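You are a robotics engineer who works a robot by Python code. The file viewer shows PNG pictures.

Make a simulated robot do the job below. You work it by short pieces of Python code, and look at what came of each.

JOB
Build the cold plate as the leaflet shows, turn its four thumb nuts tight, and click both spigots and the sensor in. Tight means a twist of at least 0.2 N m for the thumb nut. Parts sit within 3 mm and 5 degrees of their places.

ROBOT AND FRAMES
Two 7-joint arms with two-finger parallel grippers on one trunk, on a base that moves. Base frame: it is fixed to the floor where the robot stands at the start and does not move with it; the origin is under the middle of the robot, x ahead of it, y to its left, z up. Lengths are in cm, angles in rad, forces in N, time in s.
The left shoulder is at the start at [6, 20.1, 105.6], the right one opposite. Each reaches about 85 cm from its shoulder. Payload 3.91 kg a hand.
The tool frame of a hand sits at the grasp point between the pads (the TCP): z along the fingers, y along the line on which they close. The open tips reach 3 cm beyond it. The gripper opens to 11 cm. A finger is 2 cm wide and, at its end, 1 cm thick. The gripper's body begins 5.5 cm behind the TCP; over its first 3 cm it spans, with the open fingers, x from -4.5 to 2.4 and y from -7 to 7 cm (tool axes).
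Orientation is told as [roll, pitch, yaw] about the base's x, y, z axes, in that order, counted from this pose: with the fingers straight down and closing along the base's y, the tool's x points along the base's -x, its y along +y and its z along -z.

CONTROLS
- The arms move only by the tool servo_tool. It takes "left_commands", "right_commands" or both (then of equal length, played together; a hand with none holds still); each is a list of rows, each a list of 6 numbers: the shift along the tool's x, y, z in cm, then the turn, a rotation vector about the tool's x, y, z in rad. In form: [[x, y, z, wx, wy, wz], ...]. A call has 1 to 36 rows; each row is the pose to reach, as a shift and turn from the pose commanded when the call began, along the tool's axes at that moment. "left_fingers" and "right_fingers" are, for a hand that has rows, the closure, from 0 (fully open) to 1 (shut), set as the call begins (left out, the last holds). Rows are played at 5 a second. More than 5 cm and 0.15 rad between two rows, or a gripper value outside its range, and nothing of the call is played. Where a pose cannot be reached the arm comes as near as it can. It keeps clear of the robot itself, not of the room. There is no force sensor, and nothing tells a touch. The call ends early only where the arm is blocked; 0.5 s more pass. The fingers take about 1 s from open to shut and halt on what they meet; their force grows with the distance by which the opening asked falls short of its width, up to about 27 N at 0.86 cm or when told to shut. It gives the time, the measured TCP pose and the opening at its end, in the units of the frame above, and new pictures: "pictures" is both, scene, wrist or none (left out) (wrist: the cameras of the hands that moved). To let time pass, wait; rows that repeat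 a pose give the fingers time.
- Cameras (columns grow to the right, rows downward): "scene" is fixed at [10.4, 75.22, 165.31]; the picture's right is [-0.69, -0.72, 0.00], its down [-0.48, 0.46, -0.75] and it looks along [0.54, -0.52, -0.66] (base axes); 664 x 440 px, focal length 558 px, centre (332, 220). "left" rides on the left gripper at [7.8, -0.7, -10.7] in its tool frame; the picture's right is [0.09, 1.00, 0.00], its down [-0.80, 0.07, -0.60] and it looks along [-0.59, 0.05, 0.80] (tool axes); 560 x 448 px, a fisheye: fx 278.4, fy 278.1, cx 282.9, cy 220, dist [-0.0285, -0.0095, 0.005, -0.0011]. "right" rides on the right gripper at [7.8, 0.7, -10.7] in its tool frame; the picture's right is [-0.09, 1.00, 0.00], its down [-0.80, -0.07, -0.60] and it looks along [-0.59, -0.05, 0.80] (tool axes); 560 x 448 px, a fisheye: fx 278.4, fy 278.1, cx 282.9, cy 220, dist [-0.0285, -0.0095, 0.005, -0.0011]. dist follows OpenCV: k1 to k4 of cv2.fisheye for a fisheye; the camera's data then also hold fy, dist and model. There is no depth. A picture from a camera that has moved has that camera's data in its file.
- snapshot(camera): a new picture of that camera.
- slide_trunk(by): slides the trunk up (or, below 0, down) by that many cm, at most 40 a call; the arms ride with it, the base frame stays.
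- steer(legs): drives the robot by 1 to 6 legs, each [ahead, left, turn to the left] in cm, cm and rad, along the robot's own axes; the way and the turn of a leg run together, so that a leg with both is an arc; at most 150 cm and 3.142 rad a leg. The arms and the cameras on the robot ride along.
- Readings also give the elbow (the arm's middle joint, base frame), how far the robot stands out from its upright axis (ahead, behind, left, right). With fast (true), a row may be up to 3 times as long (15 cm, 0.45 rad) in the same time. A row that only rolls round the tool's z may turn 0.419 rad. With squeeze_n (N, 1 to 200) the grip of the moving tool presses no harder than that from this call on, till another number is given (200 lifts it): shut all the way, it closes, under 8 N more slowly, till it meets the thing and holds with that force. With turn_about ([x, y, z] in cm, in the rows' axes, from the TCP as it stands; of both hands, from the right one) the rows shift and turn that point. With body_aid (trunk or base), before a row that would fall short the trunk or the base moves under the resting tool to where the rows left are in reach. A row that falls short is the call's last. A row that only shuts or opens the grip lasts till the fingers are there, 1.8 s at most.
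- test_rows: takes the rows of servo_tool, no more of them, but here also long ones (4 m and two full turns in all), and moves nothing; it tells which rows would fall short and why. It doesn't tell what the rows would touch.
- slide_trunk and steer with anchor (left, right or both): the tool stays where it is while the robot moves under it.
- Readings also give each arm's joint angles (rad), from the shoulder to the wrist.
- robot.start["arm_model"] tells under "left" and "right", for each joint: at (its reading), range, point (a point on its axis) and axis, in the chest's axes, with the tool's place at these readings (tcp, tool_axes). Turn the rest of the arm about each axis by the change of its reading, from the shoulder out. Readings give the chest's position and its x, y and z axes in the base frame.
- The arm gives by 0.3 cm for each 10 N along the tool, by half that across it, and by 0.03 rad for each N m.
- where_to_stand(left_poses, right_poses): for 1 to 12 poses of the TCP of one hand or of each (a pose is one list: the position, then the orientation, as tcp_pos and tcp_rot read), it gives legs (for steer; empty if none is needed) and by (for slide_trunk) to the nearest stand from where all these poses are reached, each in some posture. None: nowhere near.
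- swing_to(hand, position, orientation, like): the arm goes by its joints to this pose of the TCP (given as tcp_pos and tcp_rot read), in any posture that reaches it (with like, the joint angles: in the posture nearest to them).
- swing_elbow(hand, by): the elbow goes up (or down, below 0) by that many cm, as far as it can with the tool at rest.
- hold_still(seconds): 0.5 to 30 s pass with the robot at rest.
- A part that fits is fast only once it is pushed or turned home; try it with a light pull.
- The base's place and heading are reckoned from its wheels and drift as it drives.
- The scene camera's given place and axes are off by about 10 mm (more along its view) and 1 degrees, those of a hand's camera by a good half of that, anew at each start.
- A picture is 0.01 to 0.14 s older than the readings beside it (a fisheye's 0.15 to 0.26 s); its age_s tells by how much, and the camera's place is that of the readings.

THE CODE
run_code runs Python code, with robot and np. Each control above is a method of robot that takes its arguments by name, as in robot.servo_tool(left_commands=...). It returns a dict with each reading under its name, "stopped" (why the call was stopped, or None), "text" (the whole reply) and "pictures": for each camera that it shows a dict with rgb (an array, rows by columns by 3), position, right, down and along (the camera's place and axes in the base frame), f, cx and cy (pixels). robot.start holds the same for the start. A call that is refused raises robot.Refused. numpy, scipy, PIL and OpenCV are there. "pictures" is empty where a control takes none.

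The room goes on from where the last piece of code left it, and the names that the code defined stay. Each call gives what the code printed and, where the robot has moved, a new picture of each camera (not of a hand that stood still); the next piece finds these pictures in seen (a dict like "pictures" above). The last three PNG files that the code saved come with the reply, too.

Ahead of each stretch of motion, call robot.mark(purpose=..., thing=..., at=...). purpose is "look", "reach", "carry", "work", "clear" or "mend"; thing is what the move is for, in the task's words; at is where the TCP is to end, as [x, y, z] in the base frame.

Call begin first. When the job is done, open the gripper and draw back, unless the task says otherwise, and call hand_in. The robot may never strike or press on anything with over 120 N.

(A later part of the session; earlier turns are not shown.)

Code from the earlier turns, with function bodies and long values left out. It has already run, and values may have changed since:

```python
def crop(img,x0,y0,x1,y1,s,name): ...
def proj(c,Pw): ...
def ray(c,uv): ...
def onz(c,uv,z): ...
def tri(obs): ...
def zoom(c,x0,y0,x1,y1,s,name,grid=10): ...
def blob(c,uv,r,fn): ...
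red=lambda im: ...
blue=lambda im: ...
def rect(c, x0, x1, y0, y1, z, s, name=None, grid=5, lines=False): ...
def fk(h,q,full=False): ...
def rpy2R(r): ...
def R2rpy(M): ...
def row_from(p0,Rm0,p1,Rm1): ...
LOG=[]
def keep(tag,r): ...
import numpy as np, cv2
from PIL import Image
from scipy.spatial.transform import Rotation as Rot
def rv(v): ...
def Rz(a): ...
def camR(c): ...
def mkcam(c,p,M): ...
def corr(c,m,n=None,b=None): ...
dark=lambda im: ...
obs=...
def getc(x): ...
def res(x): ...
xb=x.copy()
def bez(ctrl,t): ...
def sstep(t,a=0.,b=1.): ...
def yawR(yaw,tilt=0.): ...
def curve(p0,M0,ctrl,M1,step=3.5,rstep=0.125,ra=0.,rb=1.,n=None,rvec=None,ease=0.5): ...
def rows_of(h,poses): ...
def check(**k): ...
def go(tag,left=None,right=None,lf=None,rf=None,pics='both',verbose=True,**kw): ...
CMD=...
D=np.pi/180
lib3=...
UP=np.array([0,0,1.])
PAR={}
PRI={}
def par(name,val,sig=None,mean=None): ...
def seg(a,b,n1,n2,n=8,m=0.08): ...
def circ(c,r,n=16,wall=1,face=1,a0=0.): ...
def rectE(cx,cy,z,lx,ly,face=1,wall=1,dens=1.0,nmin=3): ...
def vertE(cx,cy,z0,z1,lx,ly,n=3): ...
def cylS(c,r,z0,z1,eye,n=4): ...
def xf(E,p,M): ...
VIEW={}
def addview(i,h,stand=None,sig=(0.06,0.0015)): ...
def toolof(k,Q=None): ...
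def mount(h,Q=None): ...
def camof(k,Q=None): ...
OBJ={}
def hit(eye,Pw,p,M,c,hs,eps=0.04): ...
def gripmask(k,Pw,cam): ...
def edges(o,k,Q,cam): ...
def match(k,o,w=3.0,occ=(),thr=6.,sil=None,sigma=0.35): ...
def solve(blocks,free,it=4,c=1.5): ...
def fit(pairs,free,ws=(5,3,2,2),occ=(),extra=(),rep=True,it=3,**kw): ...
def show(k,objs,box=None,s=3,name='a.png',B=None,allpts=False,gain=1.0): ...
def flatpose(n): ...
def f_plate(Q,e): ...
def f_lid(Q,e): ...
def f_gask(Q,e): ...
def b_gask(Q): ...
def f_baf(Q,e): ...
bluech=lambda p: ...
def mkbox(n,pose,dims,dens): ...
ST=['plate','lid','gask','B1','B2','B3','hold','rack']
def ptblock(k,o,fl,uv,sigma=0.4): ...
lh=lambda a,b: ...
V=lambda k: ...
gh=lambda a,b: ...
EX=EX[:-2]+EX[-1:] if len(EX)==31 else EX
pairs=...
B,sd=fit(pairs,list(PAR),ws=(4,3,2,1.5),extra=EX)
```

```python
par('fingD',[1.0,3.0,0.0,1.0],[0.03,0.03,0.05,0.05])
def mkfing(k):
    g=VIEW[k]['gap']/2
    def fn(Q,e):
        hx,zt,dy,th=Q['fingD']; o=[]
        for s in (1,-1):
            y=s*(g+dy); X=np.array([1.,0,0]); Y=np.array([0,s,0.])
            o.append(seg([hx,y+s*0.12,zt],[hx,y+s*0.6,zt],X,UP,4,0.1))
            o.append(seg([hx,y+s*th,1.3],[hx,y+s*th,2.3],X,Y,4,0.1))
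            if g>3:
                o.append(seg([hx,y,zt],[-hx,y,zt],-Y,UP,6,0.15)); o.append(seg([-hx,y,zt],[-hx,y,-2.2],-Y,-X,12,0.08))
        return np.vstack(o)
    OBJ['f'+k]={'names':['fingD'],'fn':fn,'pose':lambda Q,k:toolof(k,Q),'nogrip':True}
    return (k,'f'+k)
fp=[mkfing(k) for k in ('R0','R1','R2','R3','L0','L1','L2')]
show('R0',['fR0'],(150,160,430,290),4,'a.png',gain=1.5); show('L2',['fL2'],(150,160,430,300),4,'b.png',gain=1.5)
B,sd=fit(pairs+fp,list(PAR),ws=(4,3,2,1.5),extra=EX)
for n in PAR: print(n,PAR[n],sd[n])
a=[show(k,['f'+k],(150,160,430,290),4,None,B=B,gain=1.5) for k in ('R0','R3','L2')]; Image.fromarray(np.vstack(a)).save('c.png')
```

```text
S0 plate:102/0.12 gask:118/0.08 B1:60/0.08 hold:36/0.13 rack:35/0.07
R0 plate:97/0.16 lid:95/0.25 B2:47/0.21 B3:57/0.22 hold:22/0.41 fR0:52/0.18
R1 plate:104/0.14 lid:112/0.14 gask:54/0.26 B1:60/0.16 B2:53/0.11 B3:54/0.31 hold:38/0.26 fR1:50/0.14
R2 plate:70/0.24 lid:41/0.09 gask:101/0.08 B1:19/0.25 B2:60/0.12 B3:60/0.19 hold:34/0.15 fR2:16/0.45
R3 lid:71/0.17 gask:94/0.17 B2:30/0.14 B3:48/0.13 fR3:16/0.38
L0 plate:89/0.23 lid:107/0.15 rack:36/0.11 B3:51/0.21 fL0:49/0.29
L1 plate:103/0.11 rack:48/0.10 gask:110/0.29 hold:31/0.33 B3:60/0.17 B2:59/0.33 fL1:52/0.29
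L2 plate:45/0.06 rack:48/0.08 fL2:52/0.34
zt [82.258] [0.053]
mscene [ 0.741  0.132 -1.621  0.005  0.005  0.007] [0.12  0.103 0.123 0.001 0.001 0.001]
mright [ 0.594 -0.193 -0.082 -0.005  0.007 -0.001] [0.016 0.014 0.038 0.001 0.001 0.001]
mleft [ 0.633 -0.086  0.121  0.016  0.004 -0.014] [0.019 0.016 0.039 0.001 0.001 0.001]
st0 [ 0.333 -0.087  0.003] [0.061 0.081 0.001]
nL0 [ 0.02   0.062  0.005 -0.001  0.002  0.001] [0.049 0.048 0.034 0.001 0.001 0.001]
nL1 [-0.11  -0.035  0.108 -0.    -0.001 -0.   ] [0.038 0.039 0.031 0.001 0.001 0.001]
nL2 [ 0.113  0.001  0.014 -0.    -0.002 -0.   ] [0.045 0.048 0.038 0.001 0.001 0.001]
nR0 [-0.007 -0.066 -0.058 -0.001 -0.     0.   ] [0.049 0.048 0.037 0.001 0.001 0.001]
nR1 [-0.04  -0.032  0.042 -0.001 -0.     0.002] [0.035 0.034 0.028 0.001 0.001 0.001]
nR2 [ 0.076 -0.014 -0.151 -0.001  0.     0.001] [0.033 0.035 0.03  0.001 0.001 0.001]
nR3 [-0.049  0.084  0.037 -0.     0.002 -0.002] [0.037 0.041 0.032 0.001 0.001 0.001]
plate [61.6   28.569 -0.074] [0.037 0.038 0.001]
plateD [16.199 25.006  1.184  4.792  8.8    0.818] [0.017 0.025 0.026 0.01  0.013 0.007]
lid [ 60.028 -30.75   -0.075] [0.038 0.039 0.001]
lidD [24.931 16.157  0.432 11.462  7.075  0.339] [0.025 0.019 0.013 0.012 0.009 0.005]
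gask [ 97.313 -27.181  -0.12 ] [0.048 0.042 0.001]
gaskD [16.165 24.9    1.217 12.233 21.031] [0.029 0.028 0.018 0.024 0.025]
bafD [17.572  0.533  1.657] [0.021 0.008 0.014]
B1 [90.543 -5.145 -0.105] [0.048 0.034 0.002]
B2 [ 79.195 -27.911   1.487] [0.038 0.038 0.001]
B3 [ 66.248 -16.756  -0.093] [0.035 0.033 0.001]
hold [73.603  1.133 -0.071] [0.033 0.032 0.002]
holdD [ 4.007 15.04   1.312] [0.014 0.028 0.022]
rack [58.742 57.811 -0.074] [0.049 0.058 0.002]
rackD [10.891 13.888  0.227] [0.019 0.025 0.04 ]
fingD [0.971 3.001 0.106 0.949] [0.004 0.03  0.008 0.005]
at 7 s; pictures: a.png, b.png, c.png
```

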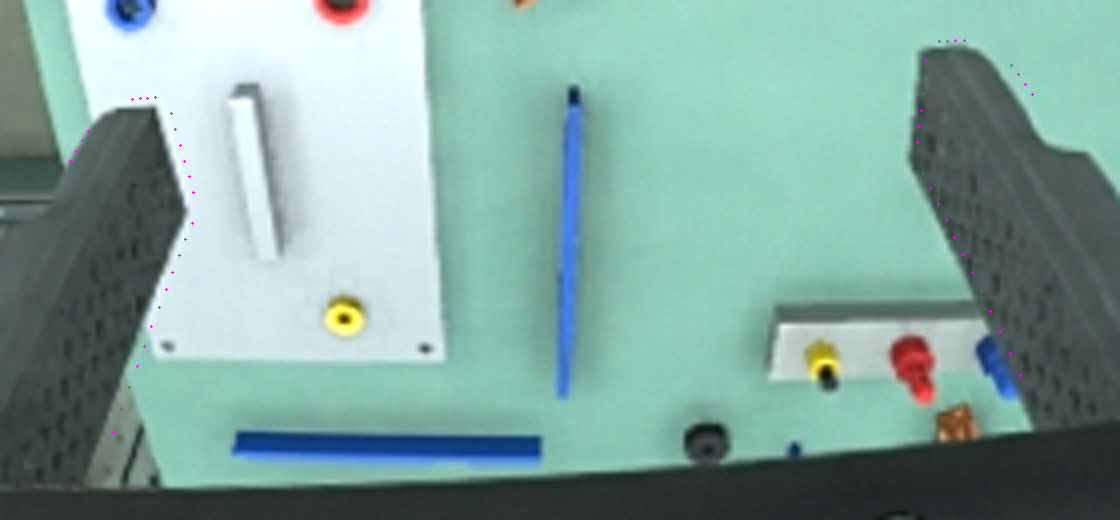

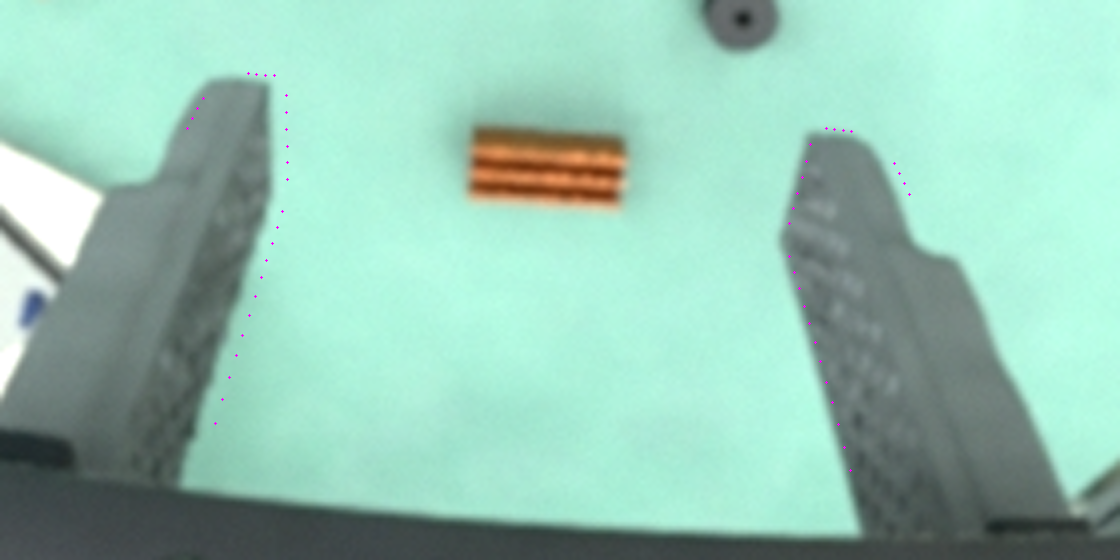

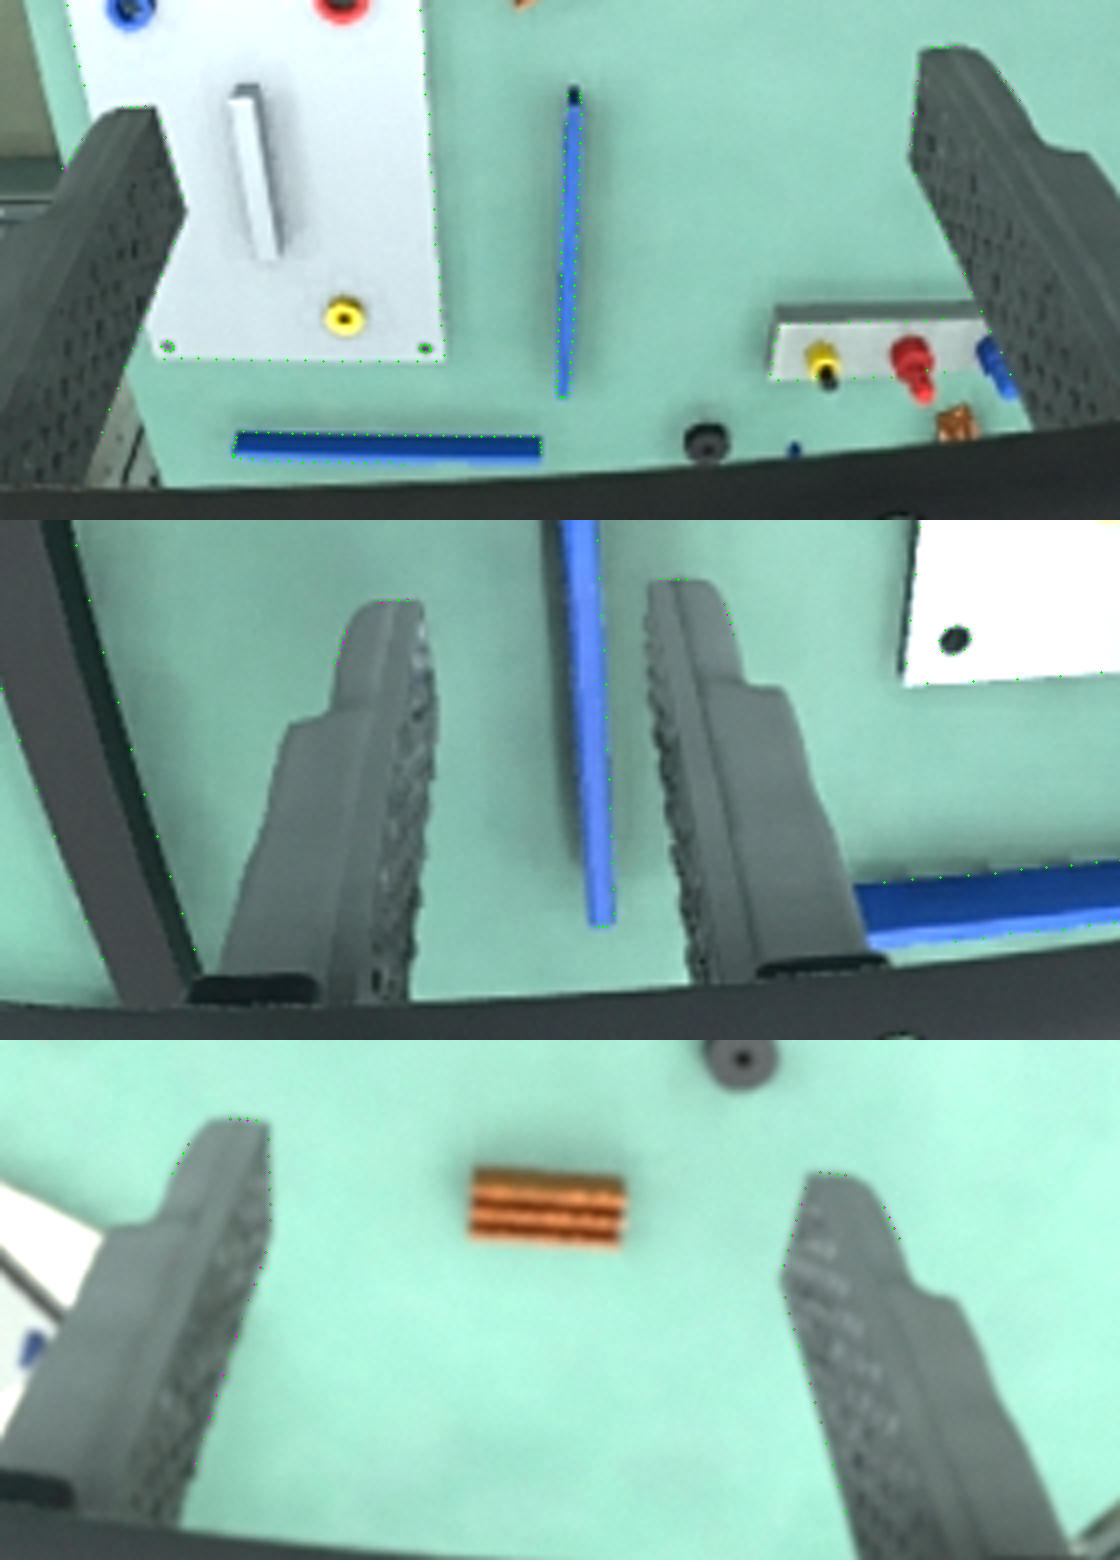

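```python
def rvec(M): return Rot.from_matrix(M).as_rotvec()
def diag(k):
    v=VIEW[k]; p,M=toolof(k); o=[]
    for nm,(a,A) in (('cam',(v['pc'],v['Mc'])),('read',(v['pr'],v['Mr'])))+((('cmd',LOG[v['i']]['cmd'][v['h']]),) if 'cmd' in LOG[v['i']] else ()):
        o.append('%s %s %s'%(nm,np.round(p-a,2),np.round(rvec(M@A.T)*1000,1)))
    print(k,'true-',' | '.join(o))
for k in ('R1','R2','R3','L1','L2'): diag(k)
OFF={}
def setoff(k):
    v=VIEW[k]; p,M=toolof(k); a,A=LOG[v['i']]['cmd'][v['h']]; OFF[v['h']]=(p-a,M@A.T)
def aim(h,p,M): return np.array(p,float)-OFF[h][0],OFF[h][1].T@M
setoff('R3'); setoff('L2')
ZT=PAR['zt'][0]
b=PAR['B2']; p,M=aim('right',[b[0],b[1],ZT+0.65+3],yawR(b[2]))
pr=curve(*CMD['right'],[[p[0],p[1],88.5],p],M,step=1.5)
i=go('B2down',right=pr,rf=1.8)
k=addview(i,'right')
B,sd=fit([(k,o) for o in ('lid','gask','B2','B3')],['n'+k],ws=(6,3,2))
diag(k); p,M=toolof(k); print(M.T@(np.r_[b[:2],ZT]-p),R2rpy(M),b)
show(k,ST,name='a.png',s=2,B=B);
```

```text
R1 true- cam [-0.05 -0.04  0.01] [-0.2  0.3  1.3] | read [-0.03 -0.02  0.07] [-0.8 -0.5  2.3]
R2 true- cam [ 0.1  -0.03 -0.17] [-0.8 -0.1  1.1] | read [ 0.05  0.01 -0.13] [-1.5  0.3  1. ] | cmd [-0.01 -0.06 -0.21] [ 1.2  1.9 -0.6]
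R3 true- cam [-0.12  0.06  0.1 ] [-1.7  2.3 -3.1] | read [ 0.02  0.11 -0.02] [ 1.1  0.8 -0.6] | cmd [0.2  0.15 0.25] [-2.8  2.1  2.2]
L1 true- cam [-0.1  -0.04  0.1 ] [-0.7 -1.5 -0. ] | read [-0.12 -0.03  0.11] [-0.3 -0.8 -0.6]
L2 true- cam [0.09 0.06 0.04] [-0.4 -0.3 -0.8] | read [ 0.13 -0.06 -0.02] [ 0.4 -3.2  0.4] | cmd [-0.28 -0.21  0.1 ] [ 0.3 -3.2  2.1]
4 B2down right n 4 tcp [ 78.95 -27.94  85.78] rot [-0.002 -0.004  1.486] err [-0.043  0.122  0.12 ] [ 0.001 -0.     0.001] gap 1.81 q [0.431, 0.82, 0.194, 1.319, -0.578, 0.977, -1.47] zc 105.47
R4 lid:42/0.28 gask:73/0.43 B2:42/0.34 B3:22/0.26
R4 true- cam [-0.05  0.19  0.11] [-0.2 -1.   2.4] | read [-0.01 -0.03  0.09] [-0.9 -3.   2.5] | cmd [-0.06  0.09  0.21] [ 0.1 -3.3  3.5]
[-0.068 -0.233  3.616] [-0.005 -0.003  1.489] [ 79.195 -27.911   1.487]
at 8 s; pictures: scene, right, a.png
```

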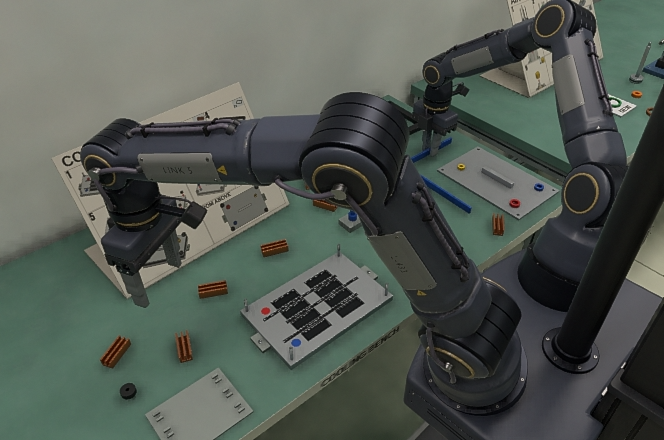

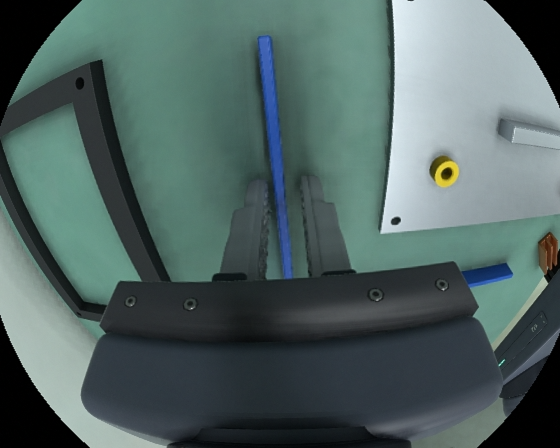

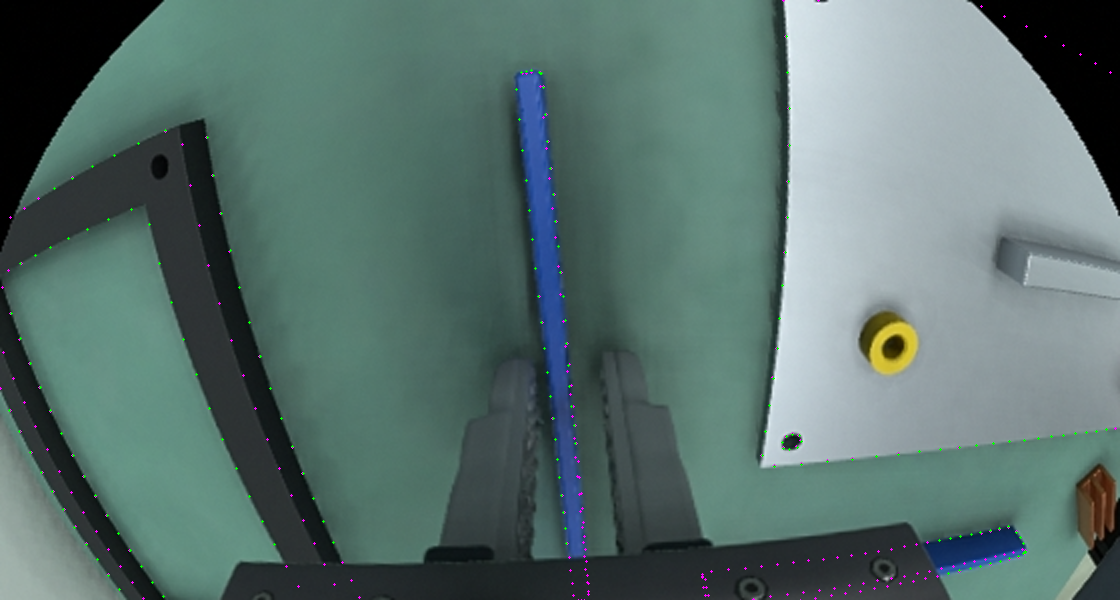

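```python
def snap(h,n=3):
    """fresh averaged picture of a resting hand, with the last readings"""
    ss=[robot.snapshot(camera=h)['pictures'][h] for _ in range(n)]
    c=dict(ss[-1]); c['rgb']=np.clip(np.mean([s['rgb'].astype(float) for s in ss],0)+0.5,0,255).astype(np.uint8)
    j=len(LOG)-1; LOG.append({'tag':'snap','pics':{h:c},'r':LOG[j]['r'],'cmd':LOG[j]['cmd']})
    return addview(j+1,h)
k=snap('right'); print(V(k)['position'],V('R4')['position'],V(k)['age_s'])
B,sd=fit([(k,o) for o in ('lid','gask','B2','B3')],['n'+k],ws=(6,3,2)); diag(k)
B,sd=fit(pairs+fp+[(k,o) for o in ('lid','gask','B2','B3')]+[mkfing(k)],list(PAR),ws=(2,1.5),extra=EX)
pairs+=[(k,o) for o in ('lid','gask','B2','B3')]; fp.append((k,'f'+k))
for n in ('zt','mright','mleft','fingD','bafD','B2','gaskD','lidD'): print(n,PAR[n],sd[n])
for kk in ('R1','R2','R3',k): diag(kk)
b=PAR['B2'];p,M=toolof(k); print(M.T@(np.r_[b[:2],PAR['zt'][0]]-p),R2rpy(M),b)
```

```text
[ 77.58 -35.75  96.47] [ 77.58 -35.75  96.47] 0.181
R5 lid:42/0.33 gask:73/0.42 B2:43/0.35 B3:22/0.24
R5 true- cam [-0.05  0.19  0.11] [-0.3 -1.1  2.3] | read [-0.01 -0.03  0.09] [-1.  -3.1  2.4] | cmd [-0.06  0.1   0.21] [ 0.  -3.4  3.4]
S0 plate:102/0.12 gask:118/0.09 B1:60/0.07 hold:35/0.12 rack:35/0.05
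R0 plate:97/0.17 lid:94/0.24 B2:47/0.19 B3:57/0.26 hold:22/0.40 fR0:52/0.19
R1 plate:104/0.15 lid:112/0.13 gask:54/0.26 B1:60/0.16 B2:53/0.10 B3:54/0.27 hold:38/0.25 fR1:50/0.17
R2 plate:70/0.21 lid:41/0.12 gask:101/0.09 B1:19/0.22 B2:60/0.15 B3:60/0.19 hold:34/0.14 fR2:16/0.41
R3 lid:71/0.19 gask:94/0.15 B2:30/0.27 B3:48/0.13 fR3:16/0.29
L0 plate:89/0.23 lid:107/0.16 rack:36/0.11 B3:51/0.16 fL0:49/0.31
L1 plate:103/0.11 rack:48/0.10 gask:109/0.35 hold:31/0.35 B3:60/0.17 B2:59/0.30 fL1:52/0.28
L2 plate:45/0.05 rack:48/0.09 fL2:52/0.36
R5 lid:42/0.22 gask:73/0.25 B2:43/0.25 B3:22/0.14 fR5:8/0.89
zt [82.21] [0.049]
mright [ 0.593 -0.194 -0.101 -0.004  0.007 -0.002] [0.015 0.013 0.037 0.001 0.001 0.001]
mleft [ 0.641 -0.086  0.107  0.016  0.004 -0.014] [0.019 0.016 0.038 0.001 0.001 0.001]
fingD [0.971 3.001 0.11  0.952] [0.004 0.03  0.008 0.005]
bafD [17.593  0.527  1.673] [0.019 0.005 0.011]
B2 [ 79.203 -27.959   1.487] [0.032 0.032 0.001]
gaskD [16.149 24.903  1.257 12.253 21.046] [0.026 0.025 0.015 0.022 0.023]
lidD [24.939 16.166  0.465 11.47   7.08   0.341] [0.023 0.017 0.011 0.011 0.009 0.005]
R1 true- cam [-0.03 -0.05  0.01] [-0.3  0.   0.9] | read [-0.02 -0.04  0.06] [-0.9 -0.8  1.9]
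R2 true- cam [ 0.1  -0.06 -0.19] [-0.4 -0.   0.6] | read [ 0.06 -0.02 -0.15] [-1.1  0.3  0.6] | cmd [ 0.   -0.09 -0.23] [ 1.6  2.  -1.1]
R3 true- cam [-0.12  0.03  0.07] [-1.9  2.7 -3.5] | read [ 0.02  0.08 -0.05] [ 1.   1.2 -1. ] | cmd [0.2  0.12 0.22] [-2.9  2.5  1.7]
R5 true- cam [-0.05  0.16  0.09] [-0.5 -0.5  2.1] | read [-0.01 -0.06  0.07] [-1.2 -2.5  2.2] | cmd [-0.05  0.06  0.19] [-0.2 -2.8  3.2]
[-0.052 -0.242  3.637] [-0.005 -0.003  1.488] [ 79.203 -27.959   1.487]
at 8 s; pictures: none, as the robot has not moved
```

```python
setoff('R5'); ZT=PAR['zt'][0]
p,M=aim('right',[b[0],b[1],ZT+0.65+3],yawR(b[2])); print(p-CMD['right'][0],rvec(M@CMD['right'][1].T))
i=go('B2centre',right=[(p,M)],pics='wrist')
k=addview(i,'right',sig=(0.1,0.003))
B,sd=fit([(k,o) for o in ('lid','gask','B2','B3')],['n'+k],ws=(6,3,2))
diag(k); p,M=toolof(k); print(M.T@(np.r_[b[:2],ZT]-p),R2rpy(M),b,sd)
```

```text
[0.263 0.041 0.014] [-0.003  0.005 -0.001]
6 B2centre right n 1 tcp [ 79.24 -28.02  85.76] rot [0.004 0.003 1.487] err [-0.016  0.001  0.086] [-0.003  0.001  0.003] gap 1.81 q [0.421, 0.831, 0.188, 1.3, -0.581, 0.991, -1.464] zc 105.47
R6 lid:42/0.17 gask:73/0.23 B2:23/0.18 B3:23/0.13
R6 true- cam [0.03 0.08 0.04] [-0.1 -2.2  0.9] | read [0.02 0.1  0.04] [-1.7 -3.3  1.3] | cmd [-0.    0.1   0.13] [-4.5 -1.9  4.5]
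[0.028 0.047 3.595] [0.001 0.004 1.488] [ 79.203 -27.959   1.487] {'nR6': array([0.003, 0.006, 0.006, 0.001, 0.   , 0.   ])}
at 8 s; pictures: scene, right
```

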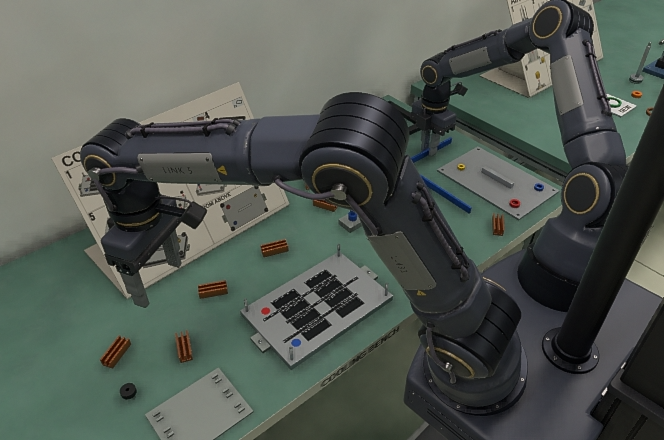

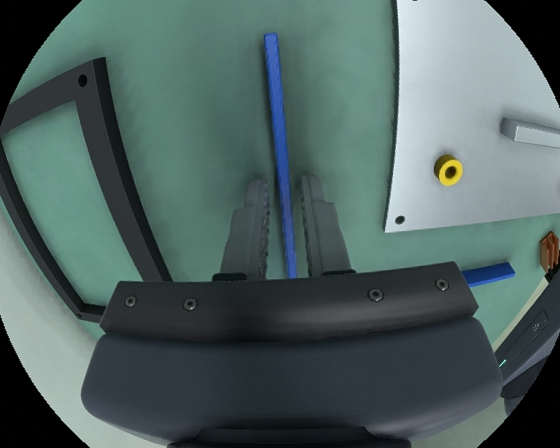

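```python
i=go('B2grip',right=[CMD['right']],rf=0,pics='wrist')
kg=addview(i,'right',sig=(0.1,0.003))
B,sd=fit([(kg,o) for o in ('lid','gask','B3')],['n'+kg],ws=(4,3,2)); diag(kg)
def rectL(k,o,x0,x1,y0,y1,z,s,name=None,grid=1,gain=1.0):
    """top view in an object's axes: up=+x, left=+y"""
    p,M=OBJ[o]['pose'](PAR,k); c=camof(k); c2=mkcam(c,M.T@(c['position']-p),M.T@camR(c))
    if gain!=1: c2['rgb']=np.clip(c2['rgb']*gain,0,255).astype(np.uint8)
    return rect(c2,x0,x1,y0,y1,z,s,name,grid)
rectL('L1','plate',-9,9,-13.5,13.5,1.19,48,'a.png'); rectL('R1','plate',-9,9,-13.5,13.5,1.19,48,'b.png')
zoom(V(kg),200,20,370,290,4,'c.png')
```

```text
7 B2grip right n 1 tcp [ 79.07 -27.87  85.79] rot [0.004 0.003 1.487] err [-0.186  0.151  0.116] [-0.003  0.001  0.003] gap 0.51 q [0.421, 0.831, 0.188, 1.302, -0.581, 0.993, -1.464] zc 105.47
R7 lid:42/0.16 gask:73/0.18 B3:23/0.11
R7 true- cam [0.01 0.07 0.04] [-0.3 -1.5  0.8] | read [ 0.11 -0.08  0.03] [-2.  -1.5  1.2] | cmd [-0.08  0.07  0.15] [-4.8 -0.1  4.4]
at 9 s; pictures: scene, right, a.png, b.png, c.png
```

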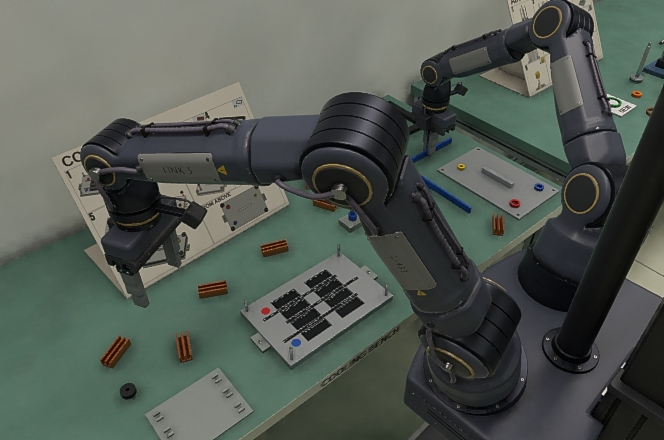

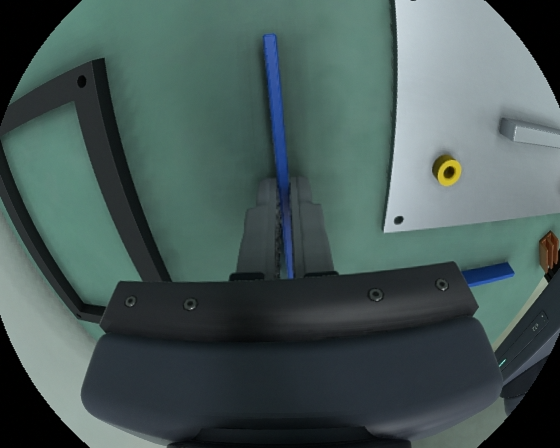

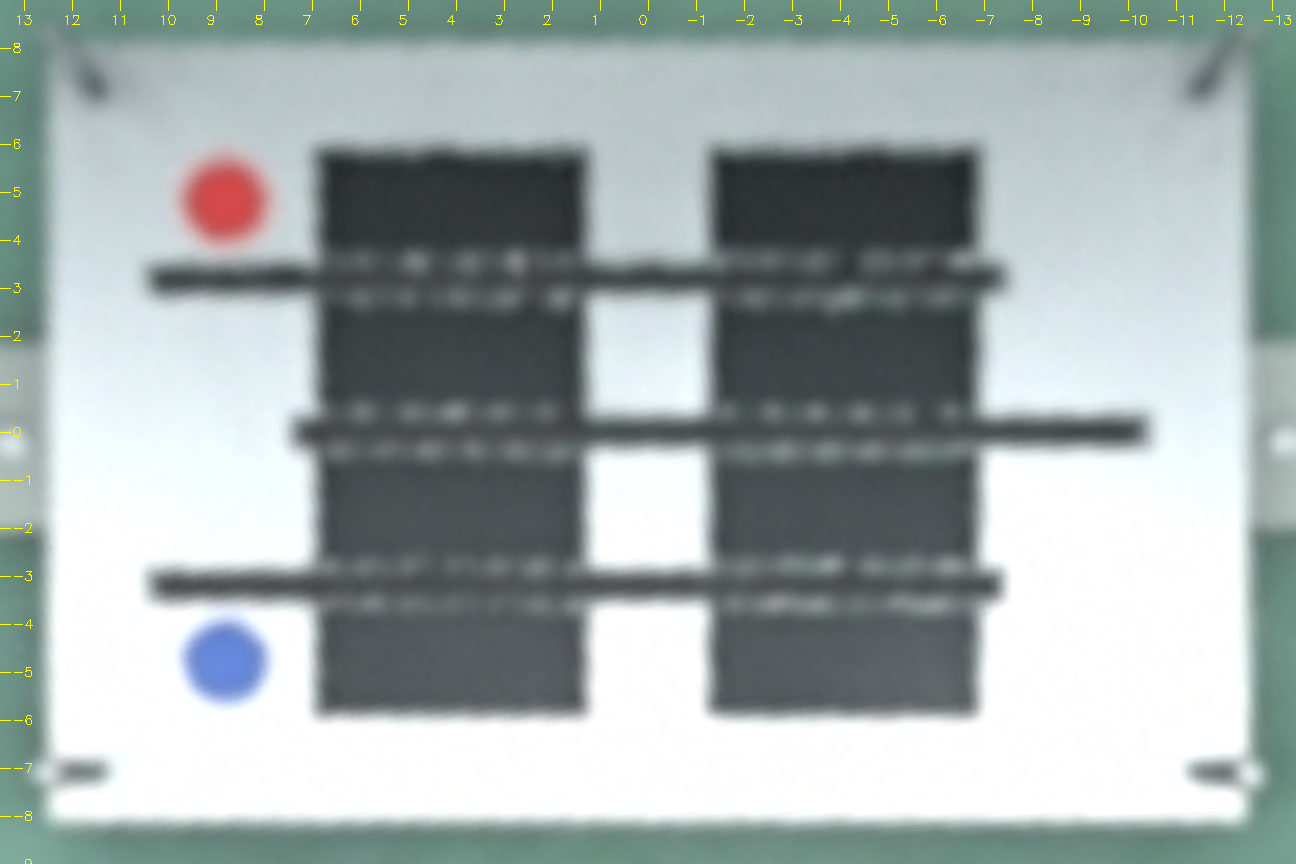

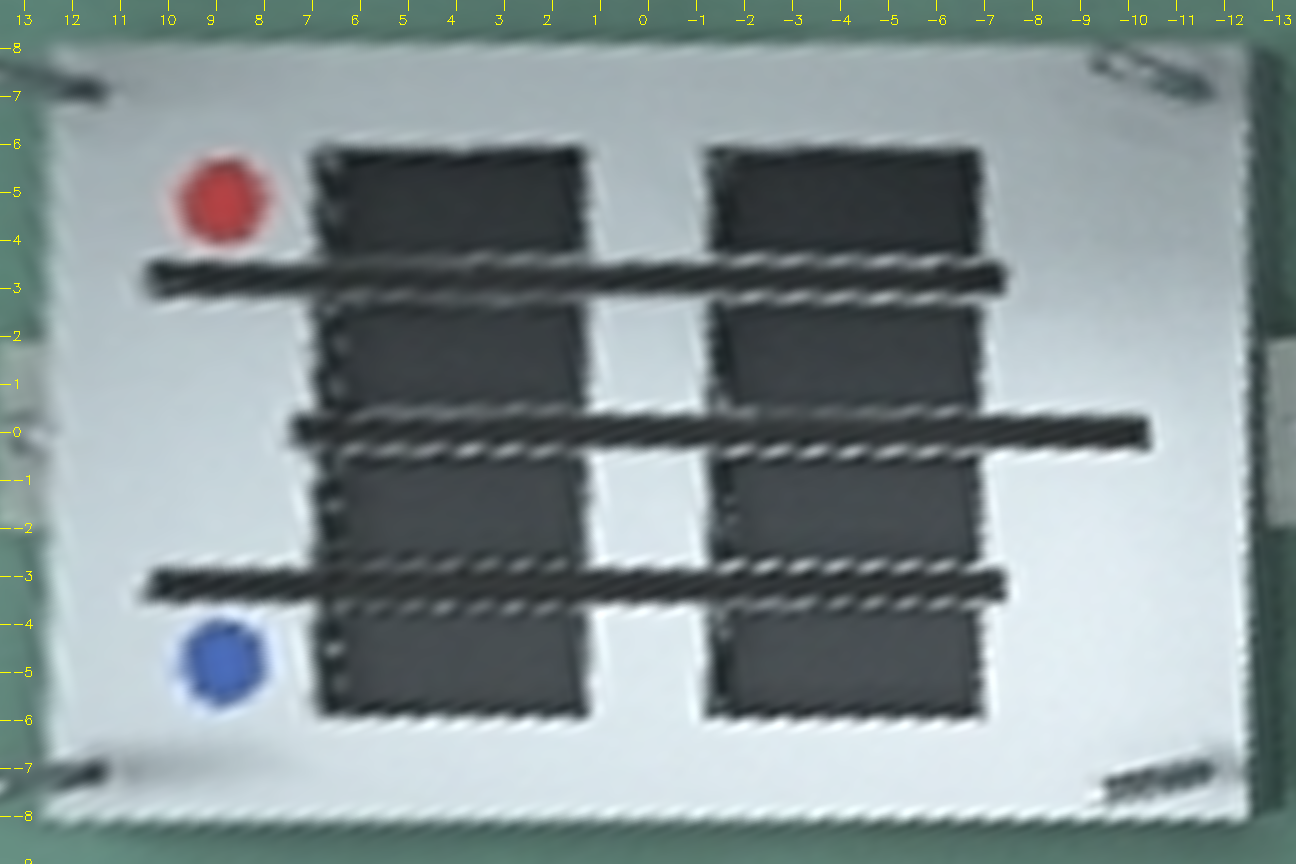

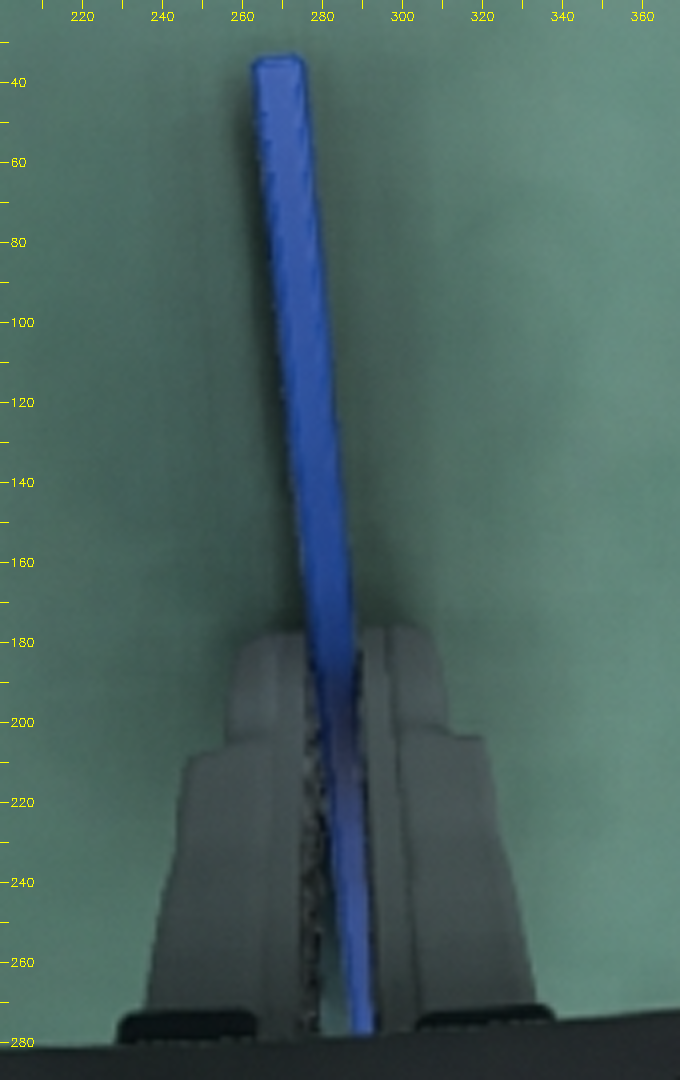

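```python
lib4=r'''
def hold(o,h,k,sig=(0.3,0.15,0.03,0.004,0.004,0.03)):
    """make the in-hand object o+'h' from its pose at view k"""
    p,M=toolof(k); q,N=OBJ[o]['pose'](PAR,k); t=M.T@(q-p); N0=M.T@N; n=o+'h'
    par(n,np.r_[t,0,0,0],sig)
    def pose(Q,k):
        p,M=toolof(k,Q); return p+M@Q[n][:3],M@rv(Q[n][3:])@N0
    ob=dict(OBJ[o]); ob['pose']=pose; ob['names']=[n]+[a for a in OBJ[o]['names'] if a not in (o,'zt')]; ob['N0']=N0; OBJ[n]=ob; return n
def inhand(n): return PAR[n][:3],rv(PAR[n][3:])@OBJ[n]['N0']
def toolfor(n,q,N):
    t,Nh=inhand(n); M=N@Nh.T; return np.array(q)-M@t,M
def onplate(x,y,z,yaw=0.):
    p,M=OBJ['plate']['pose'](PAR,None); return p+M@np.array([x,y,z+PAR['plateD'][2]]),M@Rz(yaw)
def relplate(n,k):
    q,N=OBJ[n]['pose'](PAR,k); p,M=onplate(0,0,0); return M.T@(q-p),M.T@N
def line(h,p,M,n):
    p0,M0=CMD[h]; w=rvec(M@M0.T); return [(p0+(p-p0)*t,rv(w*t)@M0) for t in np.arange(1,n+1)/n]
def locate(i,h,objs,occ=(),ws=(7,4,2,1.5),free=(),rep=True):
    k=addview(i,h,sig=(0.1,0.003))
    B,sd=fit([(k,o) for o in objs],['n'+k]+list(free),ws=ws,occ=occ,rep=rep)
    VIEW[k]['objs']=list(objs); VIEW[k]['occ']=list(occ); VIEW[k]['B']=B
    if rep: diag(k)
    setoff(k); return k,B,sd
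'''
open('lib4.py','w').write(lib4); exec(lib4)
par('patD',[3.2,1.5,17.8,0.66,4.1,5.66,2.3],0.1)
def f_pat(Q,e):
    px,oy,sl,sw,py,pl,pw=Q['patD']; h=Q['plateD'][2]; o=[]
    S=lambda a,b,n,m=0.15: o.append(seg([a[0],a[1],h],[b[0],b[1],h],UP,UP,n,m))
    for x,s in ((px,1),(0,-1),(-px,1)):
        for d in (1,-1):
            S((x+d*sw/2,s*(py+pl/2+0.2)),(x+d*sw/2,s*(oy+sl/2)),5); S((x+d*sw/2,-py+pl/2),(x+d*sw/2,py-pl/2),4,0.25)
            S((x-sw/2,s*oy+d*sl/2),(x+sw/2,s*oy+d*sl/2),1,0.5)
    for sy in (1,-1):
        for sx in (1,-1): S((sx*(1.5*px+pw/2),sy*py-pl/2),(sx*(1.5*px+pw/2),sy*py+pl/2),8,0.1)
        for x in (-1.5,-.5,.5,1.5):
            for d in (1,-1): S((x*px-pw/2,sy*py+d*pl/2),(x*px+pw/2,sy*py+d*pl/2),3,0.25)
    return np.vstack(o)
OBJ['pat']={'names':['plate','plateD','patD','zt'],'fn':f_pat,'pose':flatpose('plate')}
B,sd=fit([('R1','pat'),('L1','pat'),('L2','pat'),('S0','pat')],['patD'],ws=(2,1.5)); print(PAR['patD'])
B,sd=fit([(kg,'B2')],['B2'],ws=(3,2)); print(PAR['B2'])
hB=hold('B2','right',kg); print(PAR[hB]); setoff(kg)
p,M=aim('right',*toolfor(hB,*onplate(3.2,1.5,2.0,90*D))); print(p,R2rpy(M))
p0=CMD['right'][0]
pr=curve(*CMD['right'],[p0+[0,0,14],[72,0,99],p+[0,0,14],p],M)
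print(np.array([a for a,_ in pr])); print(check(right=pr))
```

```text
R1 pat:140/0.25
L1 pat:140/0.17
L2 pat:57/0.16
S0 pat:140/0.13
[ 3.189  1.495 17.833  0.626  4.1    5.628  2.226]
R7 B2:13/0.09
[ 79.172 -27.985   1.488]
[ 0.021 -0.003  3.612  0.     0.     0.   ]
[64.986 29.798 88.874] [0.003 0.    1.492]
[[ 79.174 -27.704  87.977]
 [ 78.889 -26.594  90.262]
 [ 78.407 -24.712  92.238]
 [ 77.79  -22.286  93.825]
 [ 77.085 -19.508  95.084]
 [ 76.323 -16.488  96.088]
 [ 75.521 -13.294  96.892]
 [ 74.689  -9.972  97.532]
 [ 73.838  -6.558  98.032]
 [ 72.975  -3.081  98.407]
 [ 72.107   0.429  98.664]
 [ 71.24    3.946  98.805]
 [ 70.382   7.444  98.825]
 [ 69.538  10.895  98.716]
 [ 68.716  14.271  98.46 ]
 [ 67.924  17.539  98.032]
 [ 67.171  20.658  97.389]
 [ 66.471  23.567  96.467]
 [ 65.851  26.157  95.169]
 [ 65.36   28.22   93.387]
 [ 65.068  29.452  91.171]
 [ 64.986  29.798  88.874]]
every row is in reach
at 9 s; pictures: scene
```

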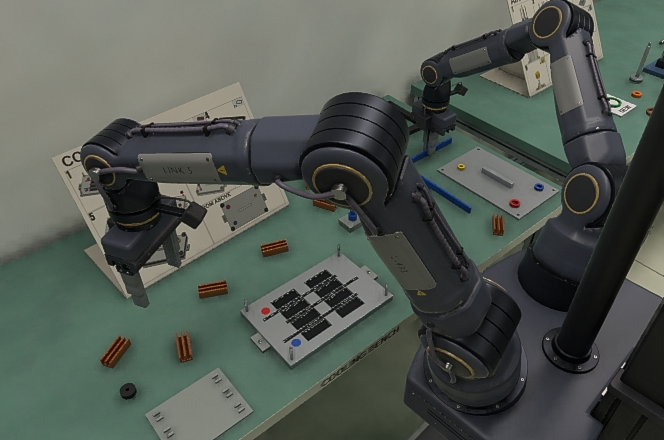

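```python
lib3=lib3.replace("ok=(f1>0.03)|(f2>0.03)","ok=(f1>0.0)|(f2>0.0)")
src=lib3[lib3.index("def match("):lib3.index("def solve(")]; exec(src)
robot.mark(purpose='carry',thing='first baffle to the far slot',at=[float(v) for v in p+[0,0,-2.4]])
i=go('B2carry',right=pr)
k,B,sd=locate(i,'right',['plate','pat'],occ=[hB])
B2_,sd=fit([(k,hB)],[hB],ws=(3,2)); print(PAR[hB])
q,N=relplate(hB,k); print(q,rvec(N@Rz(-90*D)))
show(k,['plate','pat',hB],(80,0,480,290),3,'a.png',B=B+B2_);
```

```text
8 B2carry right n 22 tcp [65.07 29.84 89.16] rot [ 0.003 -0.002  1.493] err [0.084 0.042 0.286] [0.002 0.    0.001] gap 0.5 q [-0.688, 1.21, 0.293, 1.199, -0.572, 1.103, -0.305] zc 105.7
R8 plate:52/0.45 pat:107/0.92
R8 true- cam [0.02 0.12 0.05] [-2.8  2.5  1.2] | read [-0.08  0.1  -0.06] [-2.4  3.4  1. ] | cmd [0.   0.15 0.23] [-0.3  3.5  1.6]
R8 B2h:27/0.25
[ 0.013 -0.001  3.611 -0.002 -0.    -0.002]
[3.255 1.6   2.081] [ 0.005  0.006 -0.001]
at 15 s; pictures: scene, right, a.png
```

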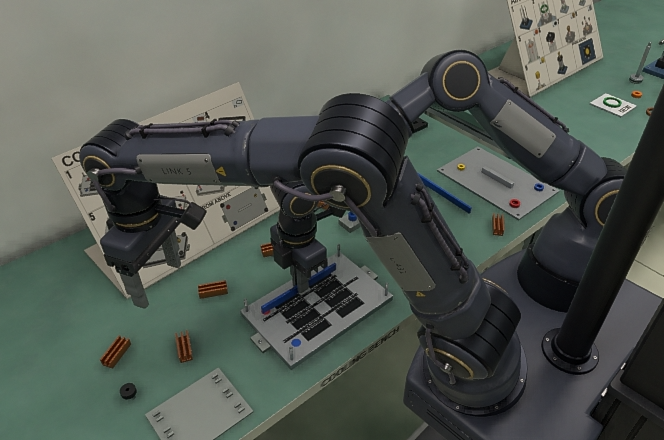

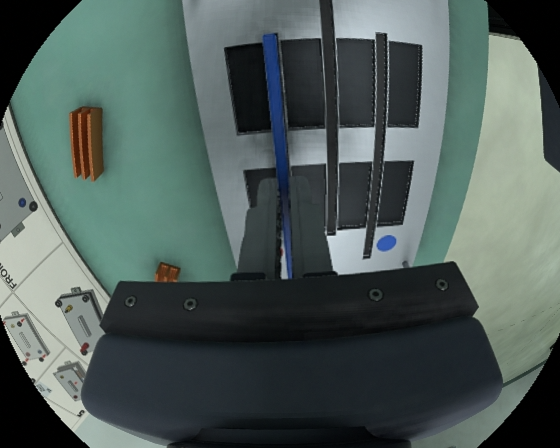

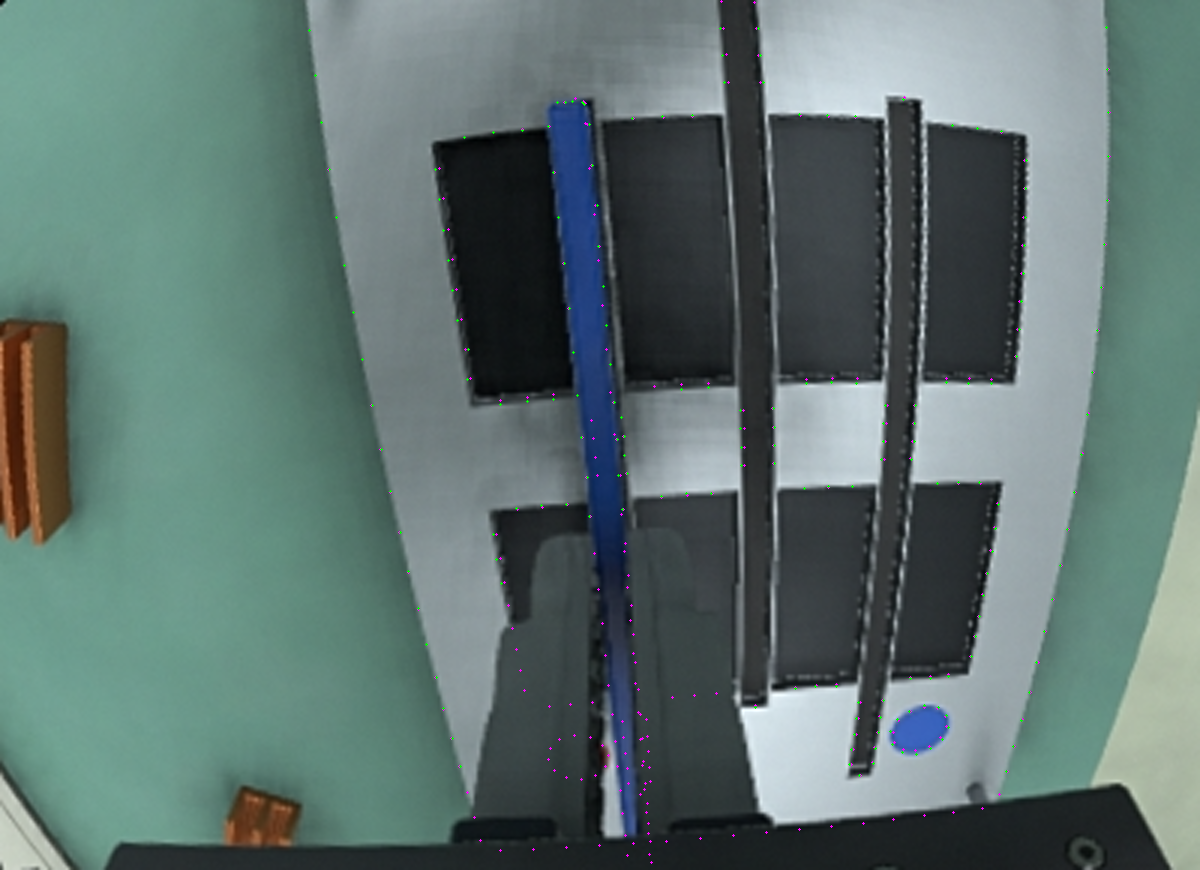

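```python
k8=k
pairs+=[('R1','pat'),('L1','pat'),('L2','pat'),('S0','pat')]
free=[n for n in PAR if n not in ('B2','B2h')]
for w in (2,1.5):
    Bs=[b for b in (match(kk,o,w) for kk,o in pairs+fp if not (o=='B2')) if b]
    B8=[match(k8,o,w+0.5,[hB],sigma=0.3) for o in ('plate','pat')]
    sd=solve(Bs+B8+EX,free,it=3)
for b in B8: print(b['o'],len(b['I']),np.median(np.abs(b['f'](PAR)))*0.3*1.48)
for n in ('zt','mright','mleft','plate','plateD','patD'): print(n,PAR[n],sd[n])
diag(k8); q,N=relplate(hB,k8); print(q,rvec(N@Rz(-90*D)))
show(k8,['plate','pat',hB],(255,20,435,140),7,'a.png',B=B8,gain=1.3)
show(k8,[],(300,140,440,270),8,'b.png',gain=1.5);
```

```text
plate 52 0.2699337206247897
pat 108 0.3791618671395468
zt [82.23] [0.049]
mright [ 0.596 -0.185 -0.098 -0.005  0.007 -0.002] [0.015 0.013 0.037 0.001 0.001 0.   ]
mleft [ 0.636 -0.088  0.103  0.017  0.004 -0.014] [0.019 0.016 0.038 0.001 0.001 0.001]
plate [61.622 28.556 -0.074] [0.033 0.034 0.001]
plateD [16.182 25.024  1.164  4.796  8.804  0.832] [0.015 0.023 0.025 0.009 0.011 0.006]
patD [ 3.191  1.496 17.825  0.687  4.092  5.686  2.297] [0.005 0.012 0.027 0.007 0.005 0.009 0.015]
R8 true- cam [0.01 0.07 0.04] [-1.2 -0.   1.4] | read [-0.1   0.05 -0.06] [-0.8  0.9  1.2] | cmd [-0.02  0.09  0.22] [1.3 1.  1.8]
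[3.228 1.569 2.09 ] [ 0.006  0.003 -0.001]
at 15 s; pictures: a.png, b.png
```

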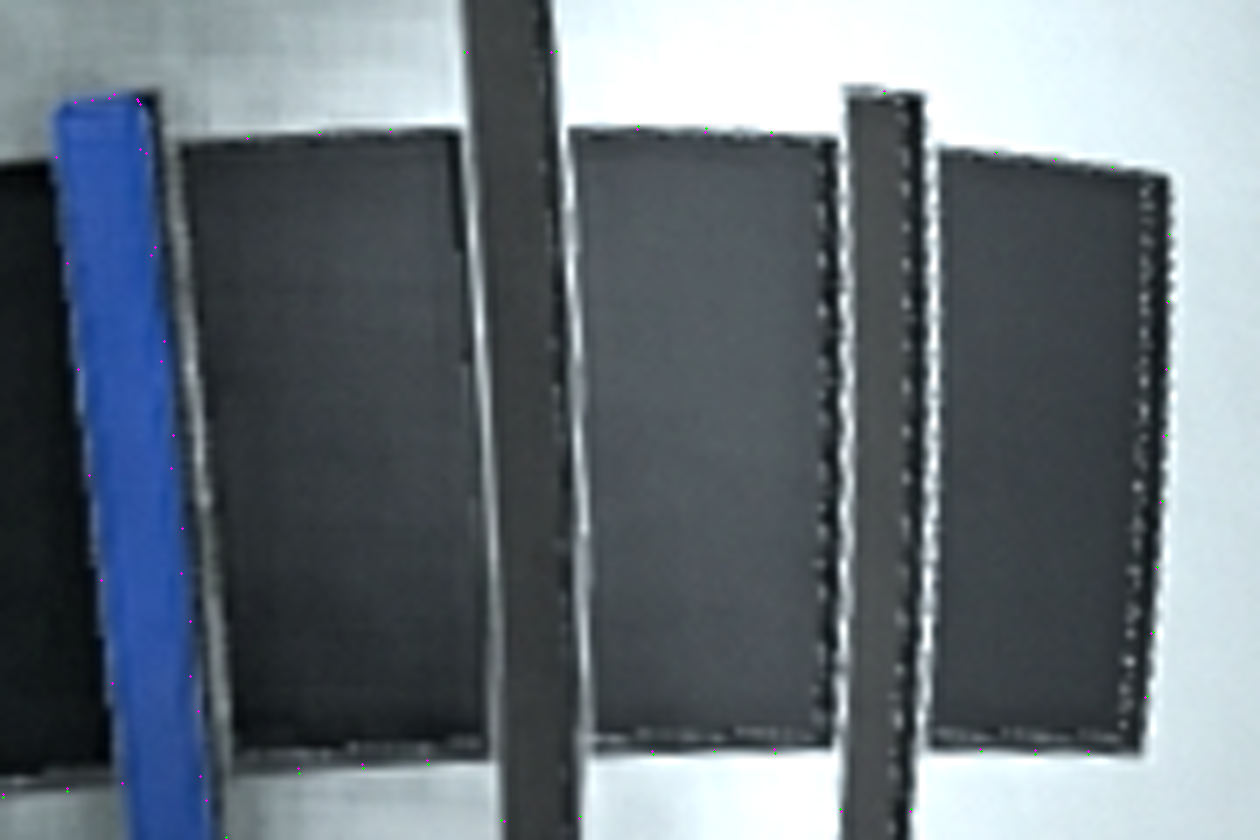

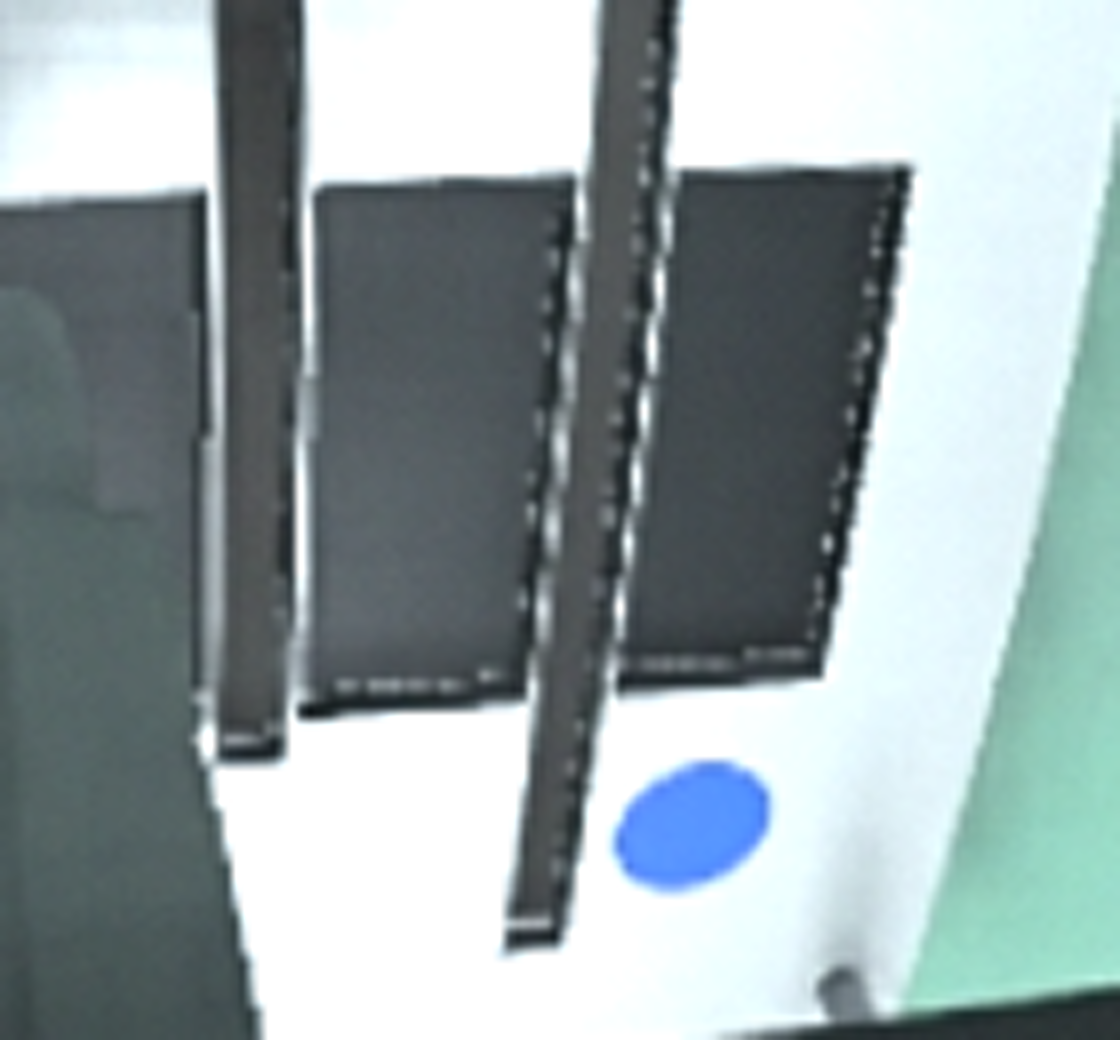

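```python
setoff(k8)
p,M=aim('right',*toolfor(hB,*onplate(3.195,1.5,0.25,90*D)))
i=go('B2mouth',right=line('right',p,M,2),pics='wrist')
k,B,sd=locate(i,'right',['plate','pat'],occ=[hB],ws=(4,2,1.5))
B2_,sd=fit([(k,hB)],[hB],ws=(3,2)); print(PAR[hB])
q,N=relplate(hB,k); print(q,rvec(N@Rz(-90*D)))
show(k,['plate','pat',hB],(200,10,440,290),4,'a.png',B=B+B2_,gain=1.3);
```

```text
9 B2mouth right n 2 tcp [64.9  29.91 87.42] rot [-0.004  0.004  1.495] err [-0.039  0.155  0.387] [ 0.002 -0.004  0.002] gap 0.5 q [-0.689, 1.236, 0.279, 1.206, -0.585, 1.07, -0.295] zc 105.7
R9 plate:48/0.39 pat:100/0.45
R9 true- cam [ 0.03 -0.04 -0.03] [-2.5  1.   0.6] | read [ 0.01 -0.13 -0.09] [-1.9  1.3  0.1] | cmd [-0.03  0.02  0.3 ] [ 0.3 -2.4  1.9]
R9 B2h:27/0.21
[ 0.025 -0.003  3.614 -0.    -0.001 -0.002]
[3.199 1.416 0.321] [-0.001 -0.005 -0.   ]
at 15 s; pictures: scene, right, a.png
```

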